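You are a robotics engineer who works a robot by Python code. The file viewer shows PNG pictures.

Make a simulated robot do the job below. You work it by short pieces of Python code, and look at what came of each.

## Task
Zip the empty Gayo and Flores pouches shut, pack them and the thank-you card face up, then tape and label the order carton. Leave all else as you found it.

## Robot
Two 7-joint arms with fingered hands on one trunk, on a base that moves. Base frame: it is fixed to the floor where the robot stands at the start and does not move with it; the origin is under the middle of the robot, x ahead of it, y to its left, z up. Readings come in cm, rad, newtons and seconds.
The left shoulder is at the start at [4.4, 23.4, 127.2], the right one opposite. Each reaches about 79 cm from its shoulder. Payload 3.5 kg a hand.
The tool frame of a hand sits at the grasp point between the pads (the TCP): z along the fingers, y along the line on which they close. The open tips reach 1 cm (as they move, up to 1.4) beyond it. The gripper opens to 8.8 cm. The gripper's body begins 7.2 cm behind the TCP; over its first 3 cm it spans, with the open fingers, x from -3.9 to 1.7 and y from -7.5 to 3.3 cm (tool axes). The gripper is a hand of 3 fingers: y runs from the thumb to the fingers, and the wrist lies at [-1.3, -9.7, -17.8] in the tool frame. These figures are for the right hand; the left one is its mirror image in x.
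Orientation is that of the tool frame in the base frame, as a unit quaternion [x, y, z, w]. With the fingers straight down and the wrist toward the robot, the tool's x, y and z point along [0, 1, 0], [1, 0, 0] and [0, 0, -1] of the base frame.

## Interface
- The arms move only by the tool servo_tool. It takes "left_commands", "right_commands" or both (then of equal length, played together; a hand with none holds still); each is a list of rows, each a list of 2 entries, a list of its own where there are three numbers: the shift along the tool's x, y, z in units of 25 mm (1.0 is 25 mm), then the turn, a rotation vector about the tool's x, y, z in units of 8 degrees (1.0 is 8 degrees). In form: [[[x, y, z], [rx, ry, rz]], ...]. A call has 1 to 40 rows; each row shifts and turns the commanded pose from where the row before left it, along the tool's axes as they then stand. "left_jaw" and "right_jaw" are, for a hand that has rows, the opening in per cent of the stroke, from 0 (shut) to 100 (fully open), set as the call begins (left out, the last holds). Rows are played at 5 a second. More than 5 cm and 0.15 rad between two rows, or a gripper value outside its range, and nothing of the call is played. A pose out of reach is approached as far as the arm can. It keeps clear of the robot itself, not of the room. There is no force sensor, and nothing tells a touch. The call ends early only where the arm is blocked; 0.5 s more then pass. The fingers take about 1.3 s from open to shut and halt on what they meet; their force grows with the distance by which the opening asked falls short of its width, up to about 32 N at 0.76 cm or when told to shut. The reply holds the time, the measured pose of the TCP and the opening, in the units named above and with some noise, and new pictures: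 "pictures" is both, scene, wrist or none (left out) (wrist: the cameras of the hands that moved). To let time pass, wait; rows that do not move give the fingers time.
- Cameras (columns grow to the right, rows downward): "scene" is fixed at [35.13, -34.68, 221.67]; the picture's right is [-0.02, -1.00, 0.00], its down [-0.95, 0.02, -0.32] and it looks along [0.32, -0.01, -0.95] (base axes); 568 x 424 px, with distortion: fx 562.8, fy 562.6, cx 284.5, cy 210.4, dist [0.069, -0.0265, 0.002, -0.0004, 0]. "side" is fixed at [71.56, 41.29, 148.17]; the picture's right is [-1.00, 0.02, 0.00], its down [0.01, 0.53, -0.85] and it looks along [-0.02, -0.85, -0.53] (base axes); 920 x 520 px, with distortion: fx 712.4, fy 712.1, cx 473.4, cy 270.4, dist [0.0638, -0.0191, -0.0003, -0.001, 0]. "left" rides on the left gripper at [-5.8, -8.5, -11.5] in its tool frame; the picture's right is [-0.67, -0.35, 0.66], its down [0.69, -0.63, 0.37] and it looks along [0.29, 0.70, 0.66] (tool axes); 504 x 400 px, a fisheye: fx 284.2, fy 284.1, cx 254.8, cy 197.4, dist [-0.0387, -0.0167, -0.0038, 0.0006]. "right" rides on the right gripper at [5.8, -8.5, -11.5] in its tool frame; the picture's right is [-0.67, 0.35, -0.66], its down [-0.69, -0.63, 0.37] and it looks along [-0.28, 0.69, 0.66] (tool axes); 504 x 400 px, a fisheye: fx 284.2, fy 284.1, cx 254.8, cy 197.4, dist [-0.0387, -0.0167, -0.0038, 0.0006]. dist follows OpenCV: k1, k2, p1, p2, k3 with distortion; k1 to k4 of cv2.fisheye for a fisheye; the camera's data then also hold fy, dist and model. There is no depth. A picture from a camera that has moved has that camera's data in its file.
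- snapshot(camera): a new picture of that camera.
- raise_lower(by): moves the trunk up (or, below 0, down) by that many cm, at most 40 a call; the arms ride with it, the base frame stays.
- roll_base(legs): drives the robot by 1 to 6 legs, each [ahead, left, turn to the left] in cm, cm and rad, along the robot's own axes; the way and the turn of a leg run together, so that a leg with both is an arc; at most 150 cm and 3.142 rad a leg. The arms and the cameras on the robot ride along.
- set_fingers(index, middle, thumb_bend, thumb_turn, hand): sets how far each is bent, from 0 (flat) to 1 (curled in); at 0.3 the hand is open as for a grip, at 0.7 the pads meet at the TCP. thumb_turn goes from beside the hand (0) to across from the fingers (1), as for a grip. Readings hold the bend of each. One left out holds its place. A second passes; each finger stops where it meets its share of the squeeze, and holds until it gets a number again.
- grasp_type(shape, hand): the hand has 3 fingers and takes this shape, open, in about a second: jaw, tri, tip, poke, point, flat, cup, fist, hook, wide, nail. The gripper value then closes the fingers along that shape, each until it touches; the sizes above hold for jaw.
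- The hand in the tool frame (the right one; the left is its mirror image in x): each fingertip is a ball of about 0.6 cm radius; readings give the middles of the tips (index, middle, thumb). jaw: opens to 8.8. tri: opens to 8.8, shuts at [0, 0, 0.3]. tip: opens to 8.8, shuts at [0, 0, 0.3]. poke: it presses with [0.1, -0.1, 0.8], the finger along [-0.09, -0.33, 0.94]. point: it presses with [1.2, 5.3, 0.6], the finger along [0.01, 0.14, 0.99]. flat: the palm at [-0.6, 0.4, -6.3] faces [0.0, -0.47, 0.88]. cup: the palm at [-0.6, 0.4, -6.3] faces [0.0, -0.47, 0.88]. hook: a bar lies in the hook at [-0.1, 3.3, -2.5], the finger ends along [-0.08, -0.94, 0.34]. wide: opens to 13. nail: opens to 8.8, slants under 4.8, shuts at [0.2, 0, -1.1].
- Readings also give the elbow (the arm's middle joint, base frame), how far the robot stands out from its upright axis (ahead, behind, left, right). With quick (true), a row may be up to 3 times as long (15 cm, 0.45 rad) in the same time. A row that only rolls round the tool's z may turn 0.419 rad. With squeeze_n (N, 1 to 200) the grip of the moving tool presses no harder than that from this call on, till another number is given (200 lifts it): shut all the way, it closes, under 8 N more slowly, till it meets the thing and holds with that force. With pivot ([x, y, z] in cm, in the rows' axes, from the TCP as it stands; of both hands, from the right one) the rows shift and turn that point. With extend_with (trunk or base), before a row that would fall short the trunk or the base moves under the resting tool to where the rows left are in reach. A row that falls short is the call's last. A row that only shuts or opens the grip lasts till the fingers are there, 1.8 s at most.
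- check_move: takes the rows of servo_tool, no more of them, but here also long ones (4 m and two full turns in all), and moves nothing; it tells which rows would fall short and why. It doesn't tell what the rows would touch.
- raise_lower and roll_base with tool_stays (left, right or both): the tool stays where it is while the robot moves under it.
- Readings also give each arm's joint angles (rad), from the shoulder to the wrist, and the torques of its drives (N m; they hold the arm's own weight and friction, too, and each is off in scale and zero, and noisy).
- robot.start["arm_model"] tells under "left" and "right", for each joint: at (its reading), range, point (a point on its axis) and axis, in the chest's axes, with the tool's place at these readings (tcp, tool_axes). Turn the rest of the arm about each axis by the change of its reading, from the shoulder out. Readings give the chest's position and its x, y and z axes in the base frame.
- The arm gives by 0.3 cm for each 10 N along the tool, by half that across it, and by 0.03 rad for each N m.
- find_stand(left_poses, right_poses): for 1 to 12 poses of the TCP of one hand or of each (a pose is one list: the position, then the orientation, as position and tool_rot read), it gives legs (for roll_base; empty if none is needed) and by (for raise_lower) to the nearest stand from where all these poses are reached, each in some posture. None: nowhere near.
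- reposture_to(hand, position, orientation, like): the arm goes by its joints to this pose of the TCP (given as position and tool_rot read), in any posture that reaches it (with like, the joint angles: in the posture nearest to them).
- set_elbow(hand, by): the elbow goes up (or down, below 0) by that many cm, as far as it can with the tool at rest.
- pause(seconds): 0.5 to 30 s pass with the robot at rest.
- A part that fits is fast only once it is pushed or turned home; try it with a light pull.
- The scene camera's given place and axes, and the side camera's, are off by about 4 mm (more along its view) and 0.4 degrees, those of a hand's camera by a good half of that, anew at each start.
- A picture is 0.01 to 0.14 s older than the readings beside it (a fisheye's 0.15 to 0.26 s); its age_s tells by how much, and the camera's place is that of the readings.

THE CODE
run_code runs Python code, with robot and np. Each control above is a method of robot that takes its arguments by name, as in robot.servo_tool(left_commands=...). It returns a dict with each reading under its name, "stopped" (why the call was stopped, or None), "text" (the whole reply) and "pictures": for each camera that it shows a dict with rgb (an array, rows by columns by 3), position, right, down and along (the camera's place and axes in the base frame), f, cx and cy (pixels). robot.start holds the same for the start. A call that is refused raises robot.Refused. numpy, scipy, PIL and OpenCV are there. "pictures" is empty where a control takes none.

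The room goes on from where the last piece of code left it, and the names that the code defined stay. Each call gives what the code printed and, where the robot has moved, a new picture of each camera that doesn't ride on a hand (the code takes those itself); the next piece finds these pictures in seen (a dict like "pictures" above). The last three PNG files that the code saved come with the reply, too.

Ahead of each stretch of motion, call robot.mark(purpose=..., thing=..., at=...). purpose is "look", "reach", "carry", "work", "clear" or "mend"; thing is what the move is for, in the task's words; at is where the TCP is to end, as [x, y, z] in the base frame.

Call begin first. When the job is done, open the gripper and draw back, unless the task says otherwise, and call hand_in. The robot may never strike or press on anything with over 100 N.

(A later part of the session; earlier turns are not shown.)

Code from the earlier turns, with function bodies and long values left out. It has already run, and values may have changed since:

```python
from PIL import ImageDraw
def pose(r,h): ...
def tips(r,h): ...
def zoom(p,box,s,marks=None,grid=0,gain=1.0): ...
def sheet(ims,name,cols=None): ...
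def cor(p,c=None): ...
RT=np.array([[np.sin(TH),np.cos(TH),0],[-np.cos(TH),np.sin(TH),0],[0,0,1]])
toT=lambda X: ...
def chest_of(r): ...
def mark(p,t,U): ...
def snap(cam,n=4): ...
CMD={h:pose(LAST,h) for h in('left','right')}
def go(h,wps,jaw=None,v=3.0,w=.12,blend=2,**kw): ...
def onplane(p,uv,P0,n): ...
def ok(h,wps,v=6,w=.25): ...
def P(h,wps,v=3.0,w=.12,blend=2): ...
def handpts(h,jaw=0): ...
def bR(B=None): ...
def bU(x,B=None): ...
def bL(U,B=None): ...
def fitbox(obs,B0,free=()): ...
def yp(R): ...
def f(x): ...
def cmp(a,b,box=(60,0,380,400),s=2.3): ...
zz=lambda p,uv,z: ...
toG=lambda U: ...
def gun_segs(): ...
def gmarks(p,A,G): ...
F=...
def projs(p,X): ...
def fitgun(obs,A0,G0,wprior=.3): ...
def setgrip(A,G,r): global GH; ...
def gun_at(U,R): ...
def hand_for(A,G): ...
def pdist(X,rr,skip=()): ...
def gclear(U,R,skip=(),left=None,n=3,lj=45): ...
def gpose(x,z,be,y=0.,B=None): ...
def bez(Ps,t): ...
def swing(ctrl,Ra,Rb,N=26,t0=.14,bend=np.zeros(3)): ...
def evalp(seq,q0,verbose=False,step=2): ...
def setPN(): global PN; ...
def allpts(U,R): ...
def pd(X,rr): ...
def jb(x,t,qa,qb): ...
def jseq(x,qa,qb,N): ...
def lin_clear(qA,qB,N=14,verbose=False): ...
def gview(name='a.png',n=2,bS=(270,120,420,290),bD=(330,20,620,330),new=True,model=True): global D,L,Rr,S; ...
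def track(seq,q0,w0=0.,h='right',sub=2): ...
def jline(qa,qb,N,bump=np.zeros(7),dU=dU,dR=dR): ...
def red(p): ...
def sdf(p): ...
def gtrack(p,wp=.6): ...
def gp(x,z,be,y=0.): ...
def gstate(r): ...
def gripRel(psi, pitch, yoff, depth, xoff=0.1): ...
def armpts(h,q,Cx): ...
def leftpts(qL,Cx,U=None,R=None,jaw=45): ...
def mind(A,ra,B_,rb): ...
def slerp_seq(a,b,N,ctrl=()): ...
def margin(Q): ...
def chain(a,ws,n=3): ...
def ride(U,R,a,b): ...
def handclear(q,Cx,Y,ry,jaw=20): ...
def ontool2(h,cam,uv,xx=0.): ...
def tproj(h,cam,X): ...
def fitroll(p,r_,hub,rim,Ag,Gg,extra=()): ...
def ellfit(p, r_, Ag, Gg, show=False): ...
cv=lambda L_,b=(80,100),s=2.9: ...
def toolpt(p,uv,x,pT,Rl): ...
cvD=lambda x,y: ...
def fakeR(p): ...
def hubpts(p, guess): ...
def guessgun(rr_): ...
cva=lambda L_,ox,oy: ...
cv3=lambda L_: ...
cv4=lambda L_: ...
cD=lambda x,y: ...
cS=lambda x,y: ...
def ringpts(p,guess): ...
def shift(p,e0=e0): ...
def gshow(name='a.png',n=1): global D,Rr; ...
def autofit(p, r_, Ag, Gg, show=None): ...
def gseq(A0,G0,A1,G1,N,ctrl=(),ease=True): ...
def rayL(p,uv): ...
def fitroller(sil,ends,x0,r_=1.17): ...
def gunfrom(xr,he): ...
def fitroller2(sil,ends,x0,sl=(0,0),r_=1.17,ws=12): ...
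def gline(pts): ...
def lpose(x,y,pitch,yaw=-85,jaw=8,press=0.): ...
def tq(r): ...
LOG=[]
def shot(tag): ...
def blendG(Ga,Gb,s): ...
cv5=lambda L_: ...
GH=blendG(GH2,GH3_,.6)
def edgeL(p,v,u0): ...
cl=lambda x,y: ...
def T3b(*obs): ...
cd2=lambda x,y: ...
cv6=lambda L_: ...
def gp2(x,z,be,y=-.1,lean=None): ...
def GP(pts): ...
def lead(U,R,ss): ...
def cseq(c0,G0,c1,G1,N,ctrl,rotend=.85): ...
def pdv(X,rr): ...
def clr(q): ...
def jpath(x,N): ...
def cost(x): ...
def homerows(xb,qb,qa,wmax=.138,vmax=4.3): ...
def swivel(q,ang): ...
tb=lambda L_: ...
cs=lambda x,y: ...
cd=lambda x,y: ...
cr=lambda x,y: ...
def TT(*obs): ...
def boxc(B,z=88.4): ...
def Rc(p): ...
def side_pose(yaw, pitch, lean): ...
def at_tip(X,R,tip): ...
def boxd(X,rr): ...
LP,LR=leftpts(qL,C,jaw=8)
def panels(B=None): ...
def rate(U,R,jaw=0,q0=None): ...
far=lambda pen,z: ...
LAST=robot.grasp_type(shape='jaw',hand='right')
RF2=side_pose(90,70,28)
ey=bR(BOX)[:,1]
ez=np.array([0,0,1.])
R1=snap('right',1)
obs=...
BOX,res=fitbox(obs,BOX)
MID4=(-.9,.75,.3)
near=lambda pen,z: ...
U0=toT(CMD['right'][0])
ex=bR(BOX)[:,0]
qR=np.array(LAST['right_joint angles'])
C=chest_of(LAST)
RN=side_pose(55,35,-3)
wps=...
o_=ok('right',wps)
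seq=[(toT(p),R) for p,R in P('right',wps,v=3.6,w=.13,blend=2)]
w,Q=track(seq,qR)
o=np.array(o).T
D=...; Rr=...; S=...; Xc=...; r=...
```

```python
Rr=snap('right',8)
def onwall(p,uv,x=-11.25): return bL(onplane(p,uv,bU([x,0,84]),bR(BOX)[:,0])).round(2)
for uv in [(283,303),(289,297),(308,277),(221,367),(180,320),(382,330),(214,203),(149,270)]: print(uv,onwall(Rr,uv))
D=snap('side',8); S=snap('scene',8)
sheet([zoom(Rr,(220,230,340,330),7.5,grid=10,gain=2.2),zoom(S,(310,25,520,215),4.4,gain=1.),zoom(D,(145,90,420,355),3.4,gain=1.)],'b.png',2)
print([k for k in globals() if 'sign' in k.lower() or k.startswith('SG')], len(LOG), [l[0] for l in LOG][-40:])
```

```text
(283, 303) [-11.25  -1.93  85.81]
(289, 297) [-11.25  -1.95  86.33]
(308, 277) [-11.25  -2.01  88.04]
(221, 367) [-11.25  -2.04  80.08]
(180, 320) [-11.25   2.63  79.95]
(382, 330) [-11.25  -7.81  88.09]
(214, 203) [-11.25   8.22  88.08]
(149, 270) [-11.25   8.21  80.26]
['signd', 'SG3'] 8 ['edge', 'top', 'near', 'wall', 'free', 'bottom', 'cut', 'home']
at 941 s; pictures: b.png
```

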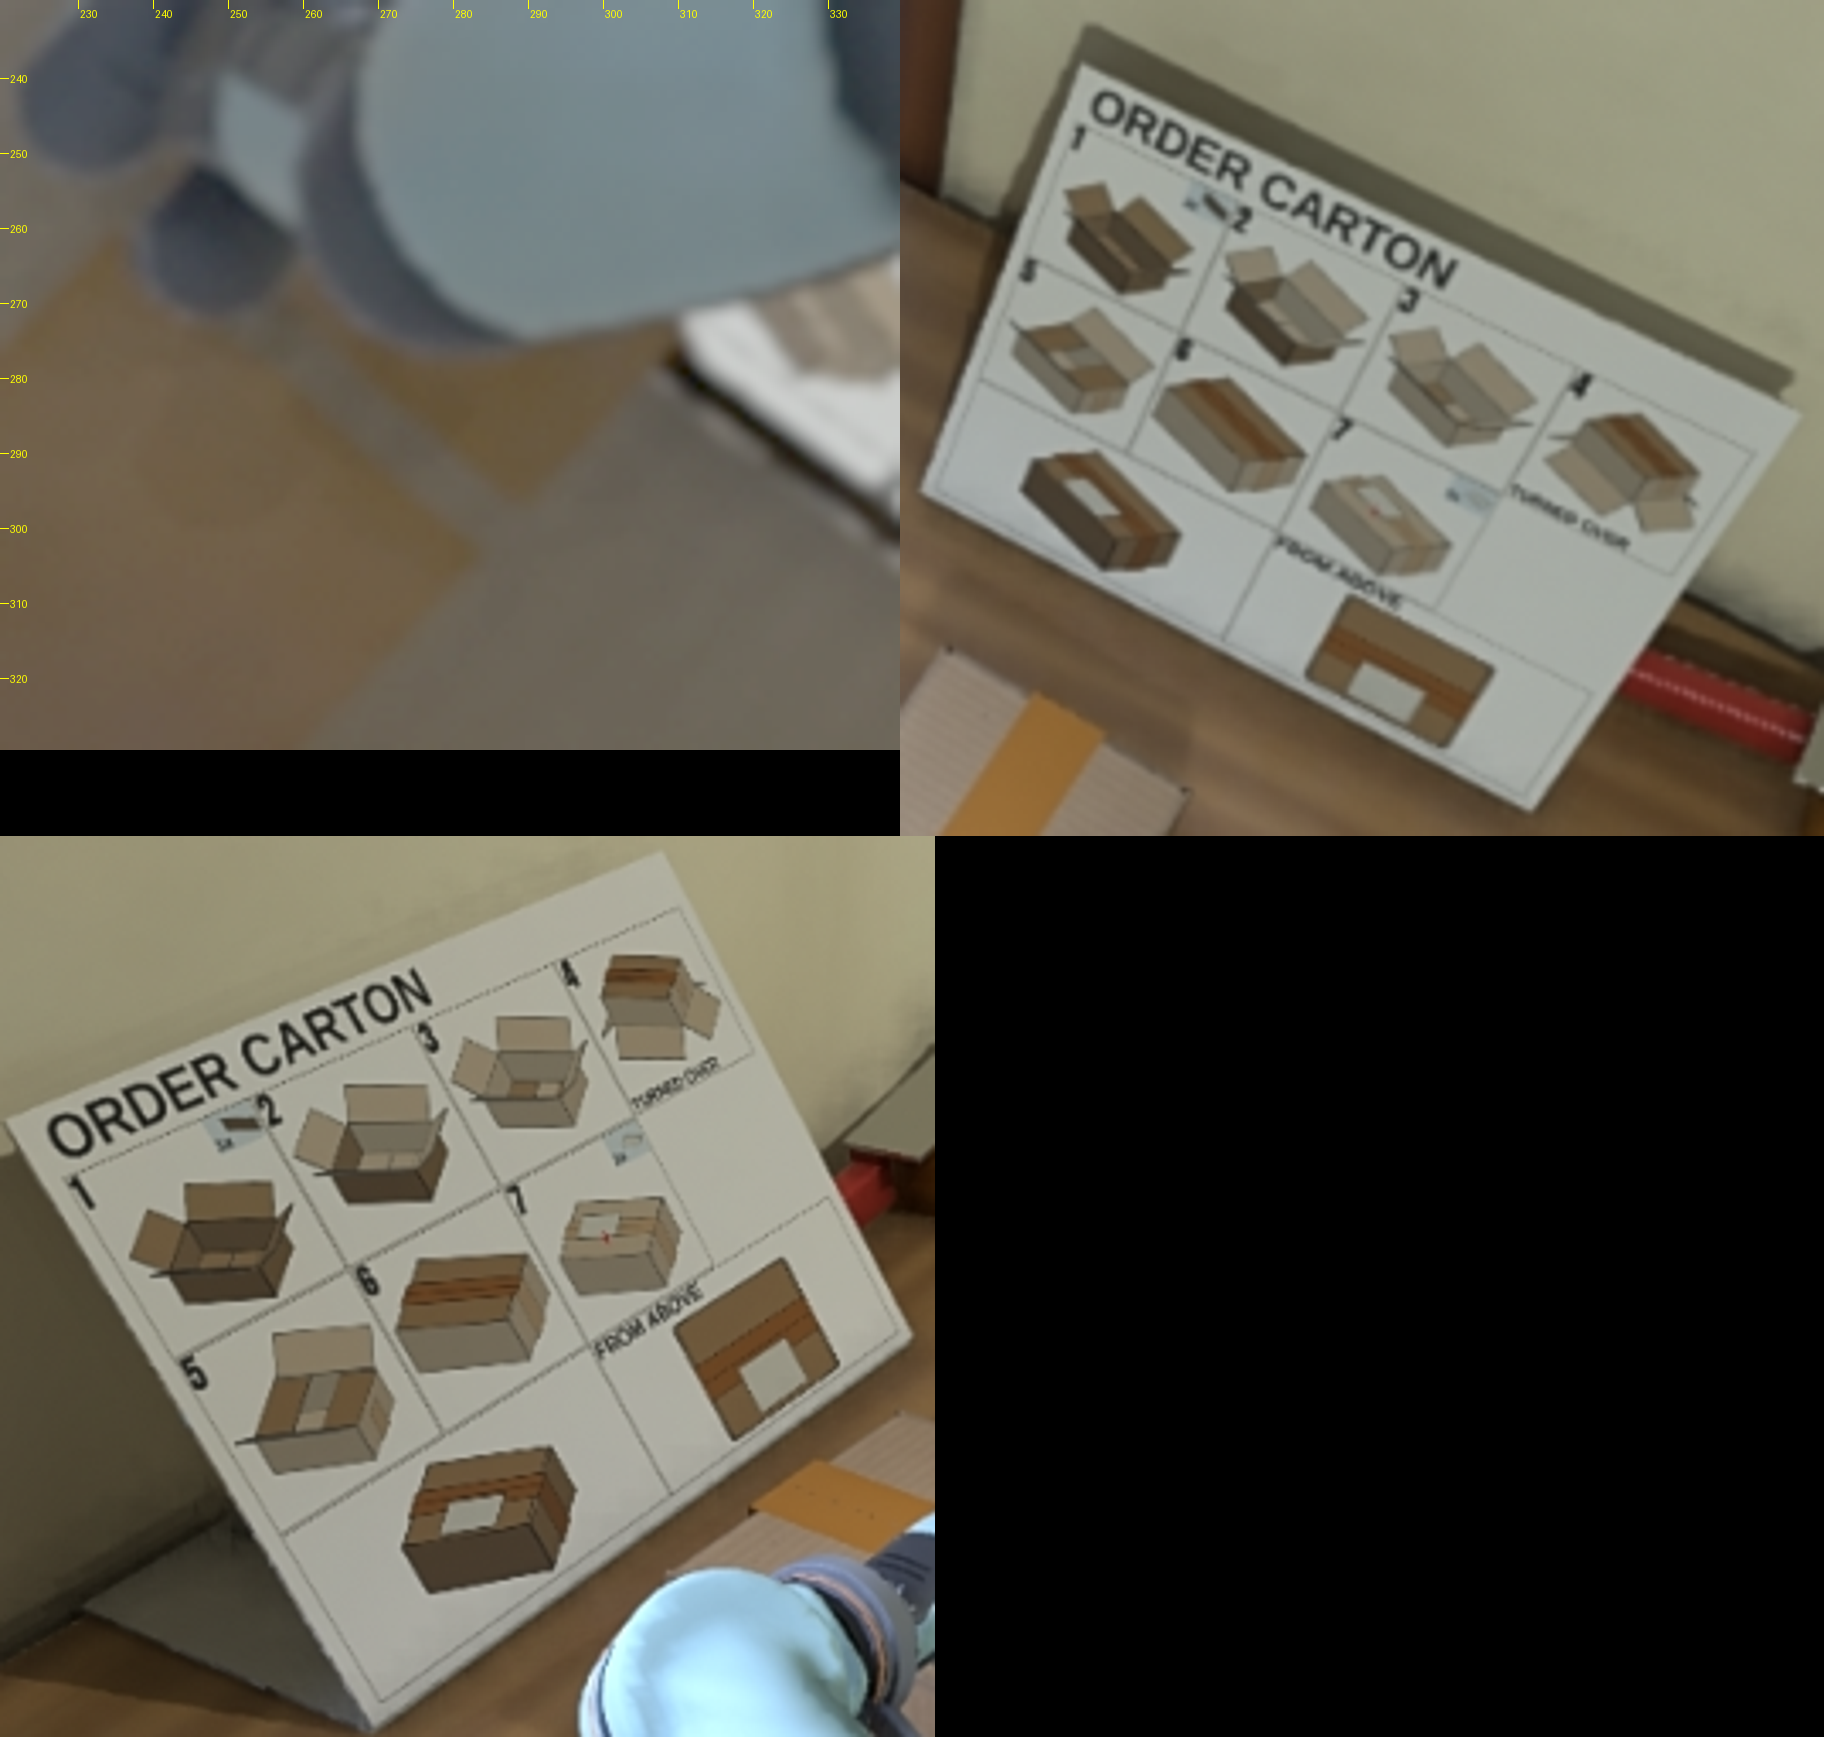

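```python
ims=[]
for tag,r_,R_,D_,S_,L_ in LOG[2:]:
    ims.append(zoom(D_,(450,270,570,400),5,gain=1.7))
    d=ImageDraw.Draw(ims[-1]); d.text((5,5),tag,fill='red')
sheet(ims,'a.png',3)
ims=[]
for tag,r_,R_,D_,S_,L_ in LOG[2:]:
    ims.append(zoom(L_,(300,140,470,330),3.6,gain=1.9))
    d=ImageDraw.Draw(ims[-1]); d.text((5,5),tag,fill='red')
sheet(ims,'b.png',3)
for tag,r_,*_ in LOG: p,R=pose(r_,'right'); print(tag,r_['time_s'],toT(p).round(1),yp(R))
```

```text
edge 863.3 [ 49.1  32.4 100. ] (np.float64(93.5), np.float64(0.8))
top 866.7 [ 49.2  22.2 101.4] (np.float64(98.1), np.float64(0.9))
near 876.7 [ 49.5   1.9 100.1] (np.float64(98.4), np.float64(3.3))
wall 881.7 [49.9 -2.4 96.2] (np.float64(98.8), np.float64(4.9))
free 884.1 [49.9 -1.6 97.9] (np.float64(98.5), np.float64(2.9))
bottom 888.9 [48.8 -0.2 94.1] (np.float64(96.4), np.float64(3.9))
cut 892.4 [48.7  0.3 94.8] (np.float64(94.8), np.float64(4.8))
home 901.2 [86.1 33.3 83.6] (np.float64(-44.1), np.float64(90.3))
at 941 s; pictures: a.png, b.png
```

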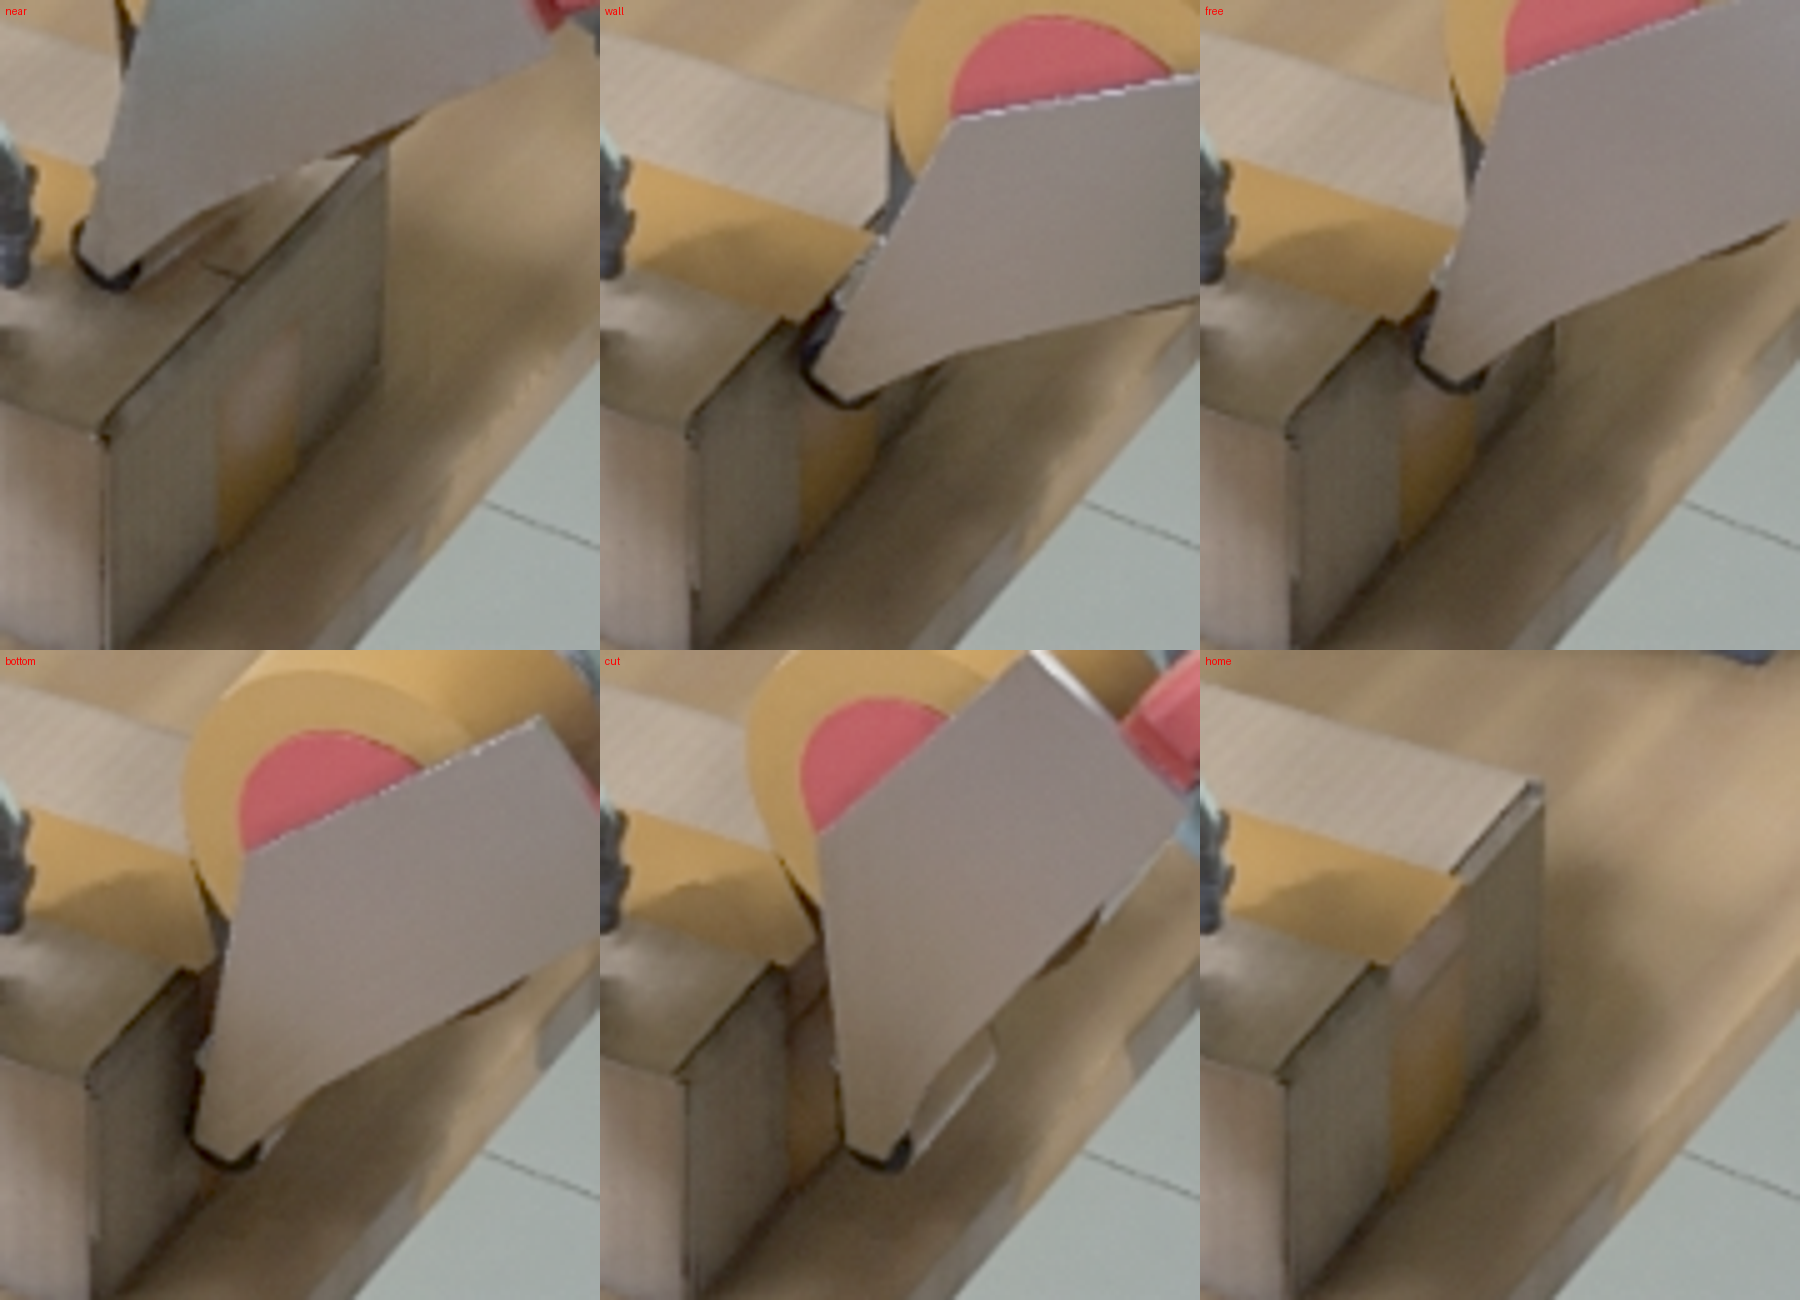

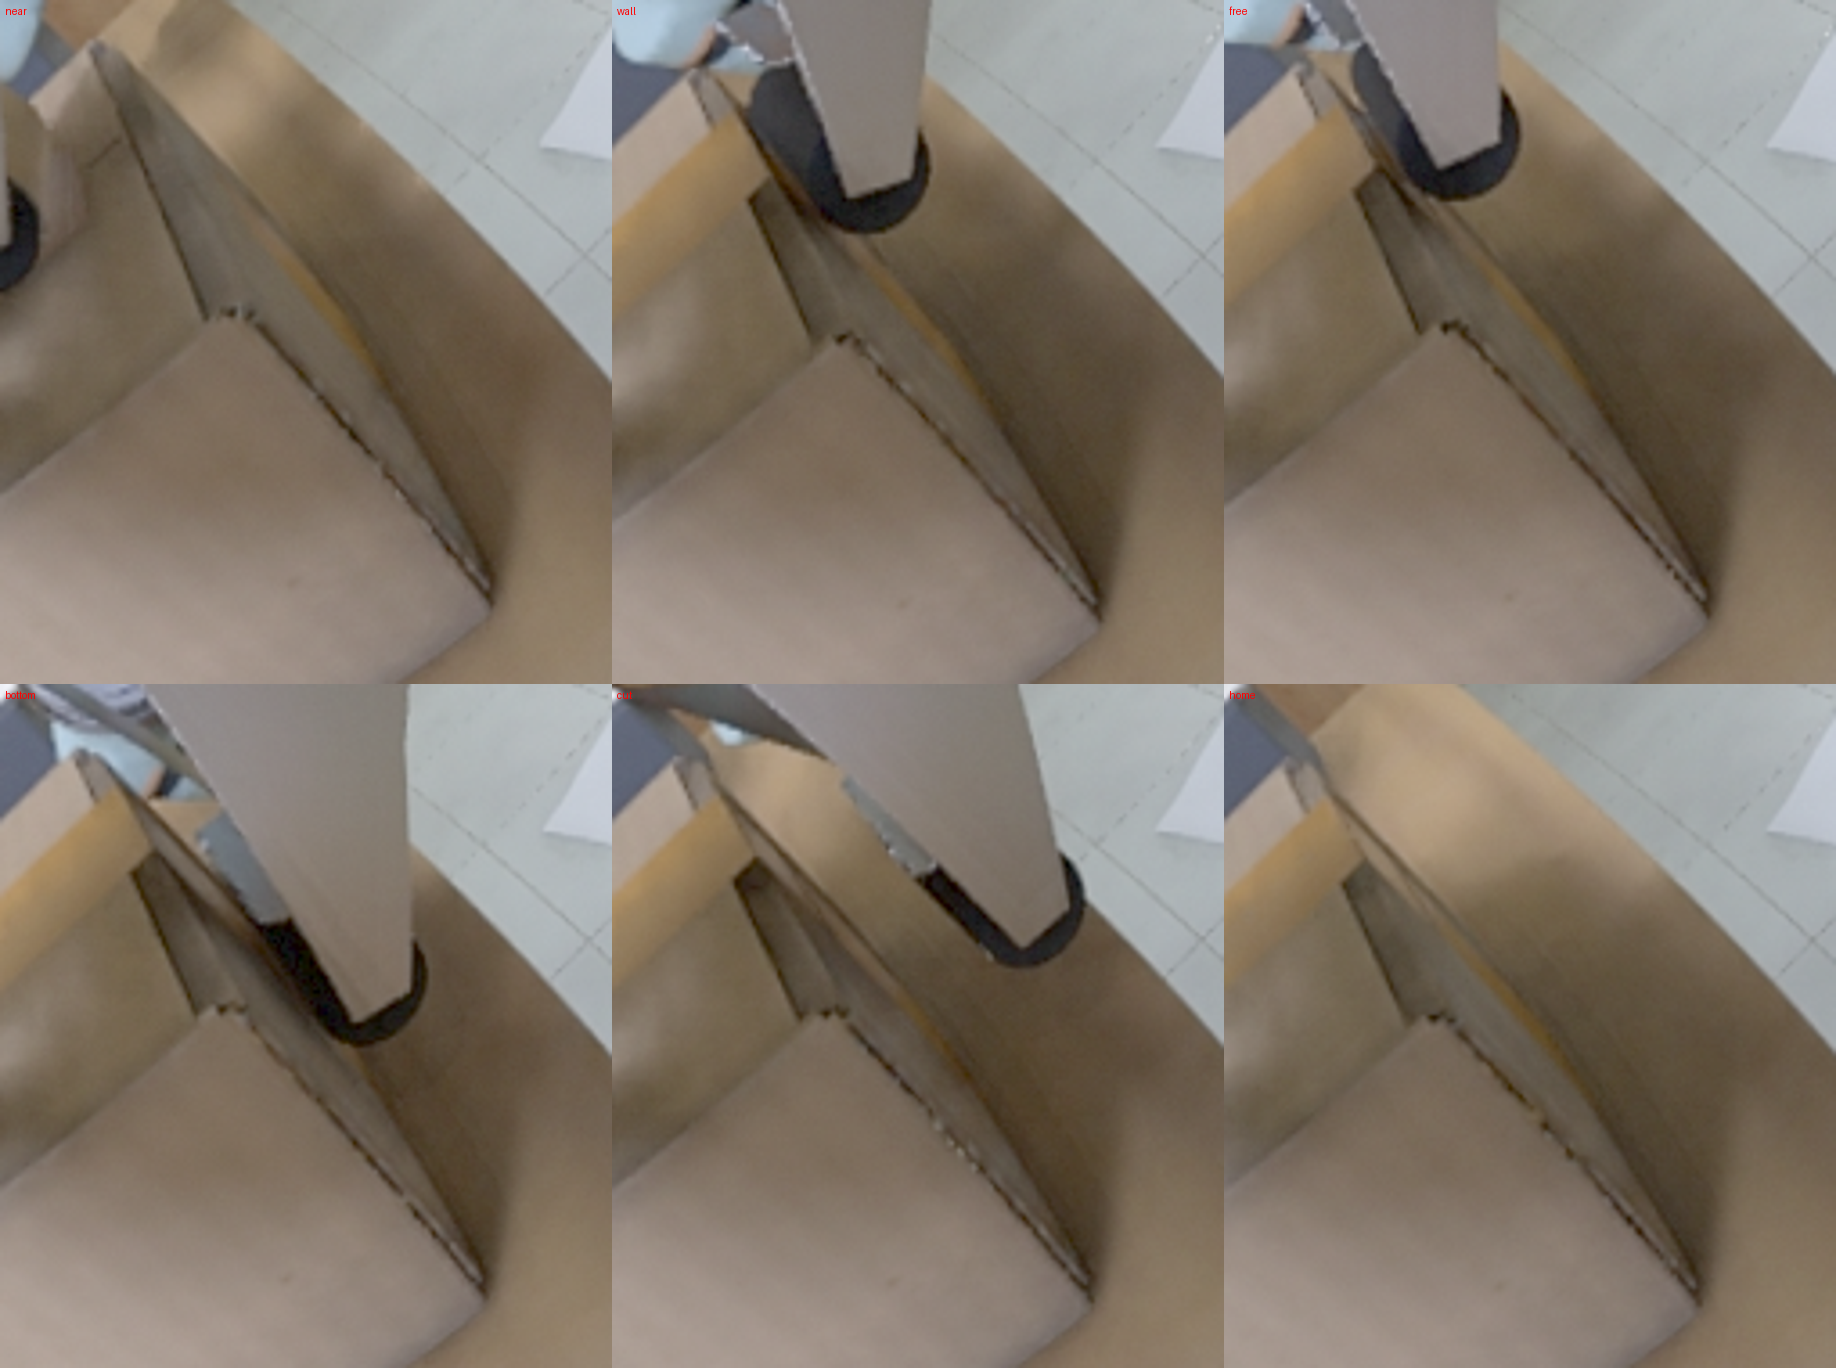

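```python
print({k:(np.array(v).round(2).tolist() if np.array(v).size<=6 else (np.array(v).shape,np.array(v)[0].round(2).tolist(),np.array(v)[-1].round(2).tolist())) for k,v in F.items()})
print(GH)
for tag,r_,*_ in LOG[:-1]:
    p,R=pose(r_,'right'); A,G=gun_at(toT(p),R); print(tag,A.round(1),'a',G[:,0].round(2),'theta_top',np.degrees(np.arctan2(G[2,0],-G[1,0])).round(0),'c',G[:,2].round(2))
pics=[k for k,v in globals().items() if isinstance(v,dict) and 'rgb' in v]; print(pics)
ims=[]
for tag,r_,R_,D_,S_,L_ in LOG[:7]:
    ims.append(zoom(L_,(150,60,504,400),1.3,gain=1.5)); ImageDraw.Draw(ims[-1]).text((5,5),tag,fill='red')
for tag,r_,R_,D_,S_,L_ in LOG[:5]:
    ims.append(zoom(R_,(0,0,504,400),.91,gain=1.5)); ImageDraw.Draw(ims[-1]).text((5,5),tag,fill='red')
sheet(ims,'c.png',4)
```

```text
{'pc1': [18.1, 0.38, 2.6], 'pc2': [18.5, 5.86, 2.6], 'h1': [16.85, 2.7, -1.6], 'h2': [16.58, 1.06, 2.55], 'h3': [29.36, 0.13, 1.5], 'rt': [0.0, 0.0, -2.5], 'rb': [0.0, 0.0, 2.5], 'hub': ((241, 3), [14.7, 5.15, -2.35], [14.7, 5.15, -2.35]), 'edge': ((140, 3), [18.1, 0.38, 2.6], [0.16, -0.29, 2.6]), 'rim': ((241, 3), [16.3, 5.15, -2.35], [16.3, 5.15, -2.35]), 'hend': [28.7, 0.55, -1.7]}
(array([ -3.49, -10.85,   0.41]), array([[ 0.69, -0.72, -0.1 ],
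       [ 0.72,  0.69, -0.  ],
       [ 0.07, -0.07,  0.99]]))
edge [49.1 28.2 89.4] a [-0.08 -0.08  0.99] theta_top 85.0 c [-1.    0.01 -0.08]
top [48.8 23.9 90.1] a [-0.   -0.57  0.82] theta_top 55.0 c [-1.   -0.04 -0.03]
near [48.9  7.  89.9] a [ 0.   -0.8   0.61] theta_top 37.0 c [-1.   -0.04 -0.04]
wall [49.5  3.5 86.5] a [-0.   -0.84  0.54] theta_top 33.0 c [-1.   -0.03 -0.06]
free [49.4  3.  87.5] a [ 0.01 -0.77  0.64] theta_top 40.0 c [-1.   -0.04 -0.04]
bottom [48.7  3.5 83.3] a [-0.04 -0.71  0.7 ] theta_top 45.0 c [-1.   -0.01 -0.07]
cut [49.2  1.  83.4] a [-0.09 -0.5   0.86] theta_top 60.0 c [-0.99 -0.01 -0.11]
['S0', 'D0', 'L0', 'R_', 'Dc', 'Lc', 'Sc', 'S1', 'D1', 'L1', 'R1', 'L2', 'D2', 'L3', 'D3', 'S3', 'S4', 'D4', 'Ls_', 'Ds_', 'Ss_', 'Rs_', 'L5', 'R5', 'D5', 'S6', 'D6', 'L6', 'L7', 'S7', 'D7', 'cL', 'Sx', 'Lm', 'Lb', 'LmF', 'LmG', 'cc', 'Lb2', 'Lc2', 'Lf1', 'cR', 'Sy', 'Ly', 'Ls2', 'Lx', 'S', 'D', 'LW', 'RW', 'SW', 'DW', 'L', 'Rr', 'LF', 'SB', 'DB', 'LB', 'RB', 'S2', 'L1_', 'S1_', 'Rr0', 'Lpk', 'Ra', 'Rb', 'Lpk2', 'L2_', 'S2_', 'Li', 'RH_', 'DH_', 'SH_', 'RP_', 'DP_', 'SP_', 'Rr2', 'RG0', 'RG1', 'DG1', 'RG2', 'RG3', 'DG3', 'SG3', 'SF', 'DF', 'RH2', 'cam', 'RP2', 'Rq', 'RQ0', 'RQ1', 'RL0', 'DL0', 'SL0', 'RN0', 'DN0', 'SN0', 'RK0', 'RK1', 'DK1', 'SK1', 'RK2', 'DK2', 'SK2', 'La', 'Db', 'D_', 'S_', 'L_']
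at 941 s; pictures: c.png
```

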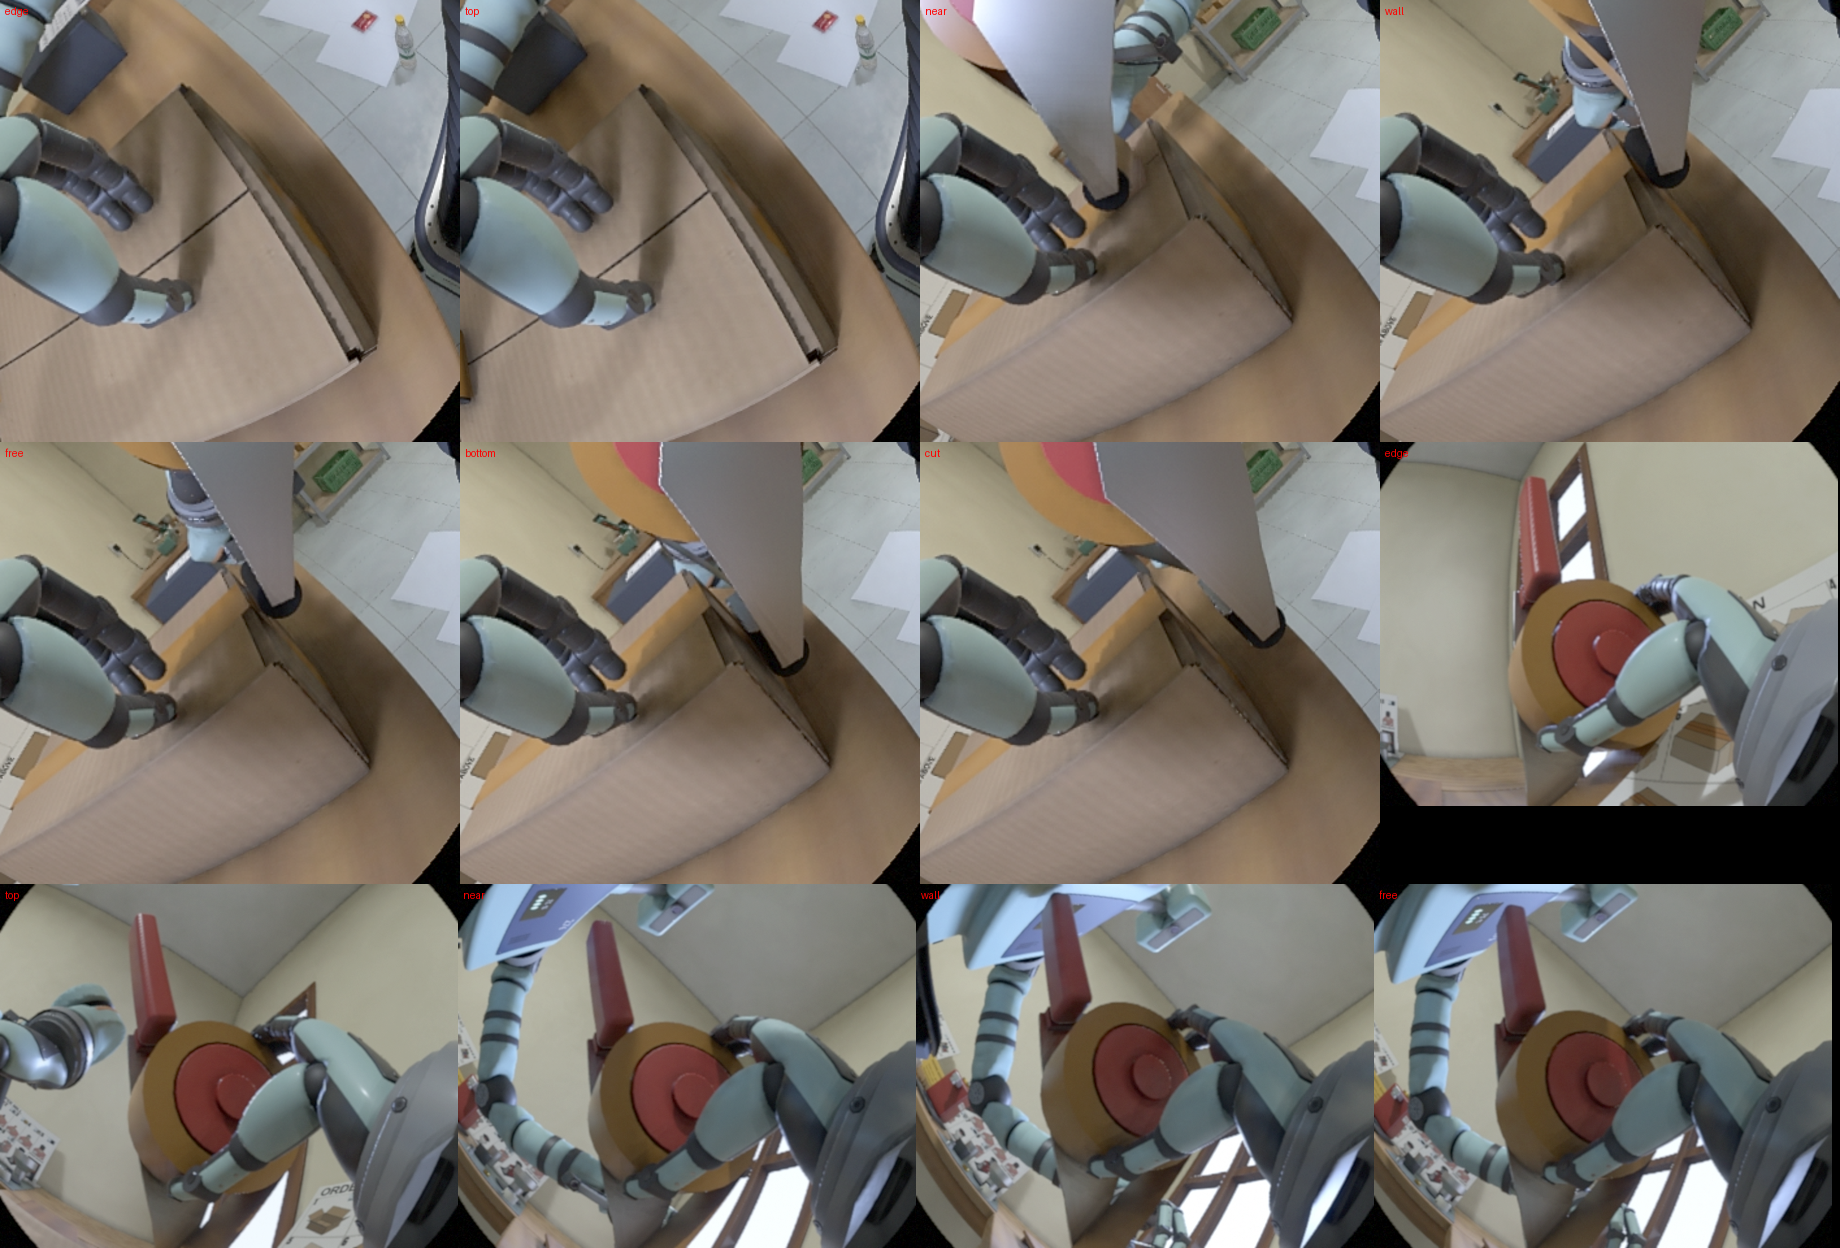

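```python
import linecache,re
ks=sorted([k for k in linecache.cache if re.match(r'code\d+$',k)],key=lambda s:int(s[4:]))
print(ks[0],ks[-1],len(ks))
src={k:''.join(linecache.cache[k][2]) for k in ks}
for k in ks:
    s=src[k]
    if int(k[4:])>=215 and int(k[4:])<358 and ('mark(' in s):
        m=re.findall(r"mark\('(\w+)','([^']*)'",s); j=re.findall(r"(?:jaw|rj)=(\d+)",s); sh=re.findall(r"shape='(\w+)'",s); sq=re.findall(r"squeeze_n=(\d+)",s)
        print(k,m,'jaw',j,sh,sq,[n for n in ('RH_','RP_','RH2','RP2','RG0','RQ0','RL0','RN0','RK0') if n in s])
ims=[]
for n in ['RH_','RP_','RG0','RG1','RG2','RG3','RH2','RP2','Rq','RQ0','RQ1','RL0','RN0','RK0','RK1','RK2']:
    ims.append(zoom(globals()[n],(0,0,504,400),.92,gain=1.3)); ImageDraw.Draw(ims[-1]).text((5,5),n,fill='red')
sheet(ims,'d.png',4)
```

```text
code0 code376 377
code215 [('work', 'long flaps of the carton')] jaw ['45'] [] ['200'] []
code225 [('work', 'order carton, right long flap'), ('reach', 'order carton, left long flap')] jaw [] [] [] []
code228 [('mend', 'order carton, left long flap'), ('work', 'order carton, left long flap')] jaw [] [] [] []
code231 [('work', 'order carton, both long flaps')] jaw [] [] [] []
code235 [('reach', 'tape gun')] jaw ['45'] ['wide'] [] []
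code237 [('reach', 'tape gun')] jaw [] [] [] []
code240 [('carry', 'tape gun')] jaw [] [] [] ['RG0']
code249 [('carry', 'tape gun')] jaw [] [] [] []
code253 [('carry', 'tape gun')] jaw [] [] [] []
code257 [('carry', 'tape gun')] jaw [] [] [] []
code258 [('work', 'tape, far wall of the carton')] jaw [] [] [] []
code259 [('work', 'tape, over the far edge')] jaw [] [] [] []
code268 [('mend', 'tape gun')] jaw [] [] [] []
code272 [('mend', 'tape gun')] jaw [] [] [] ['RP2']
code277 [('mend', 'tape gun')] jaw ['0'] [] ['200'] []
code286 [('mend', 'tape gun')] jaw ['100'] [] [] []
code291 [('mend', 'tape gun')] jaw [] [] [] []
code304 [('mend', 'tape gun')] jaw ['0'] [] ['200', '200'] []
code306 [('carry', 'tape gun')] jaw [] [] [] []
code309 [('mend', 'tape gun')] jaw [] [] [] []
code310 [('mend', 'tape gun')] jaw ['0'] [] ['5'] []
code312 [('mend', 'tape gun')] jaw ['100'] [] ['200'] []
code315 [('mend', 'tape gun')] jaw ['100'] [] ['200'] []
code317 [('mend', 'tape gun')] jaw ['100'] [] [] ['RP_']
code319 [('carry', 'tape gun')] jaw [] [] [] ['RK0']
code323 [('carry', 'tape gun')] jaw [] [] [] []
code331 [('work', 'tape on the order carton'), ('work', 'tape on the order carton')] jaw [] [] [] []
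code334 [('work', 'tape on the order carton')] jaw [] [] [] []
code337 [('work', 'order carton (hold it while taping)'), ('work', 'tape on the order carton')] jaw [] [] [] []
code340 [('work', 'tape on the order carton')] jaw [] [] [] []
code343 [('mend', 'tape gun')] jaw [] [] [] []
code346 [('work', 'tape on the order carton')] jaw [] [] [] []
code353 [('work', 'tape (cut it at the near wall)'), ('clear', 'tape gun')] jaw [] [] [] []
code354 [('carry', 'tape gun')] jaw [] [] [] []
at 941 s; pictures: d.png
```

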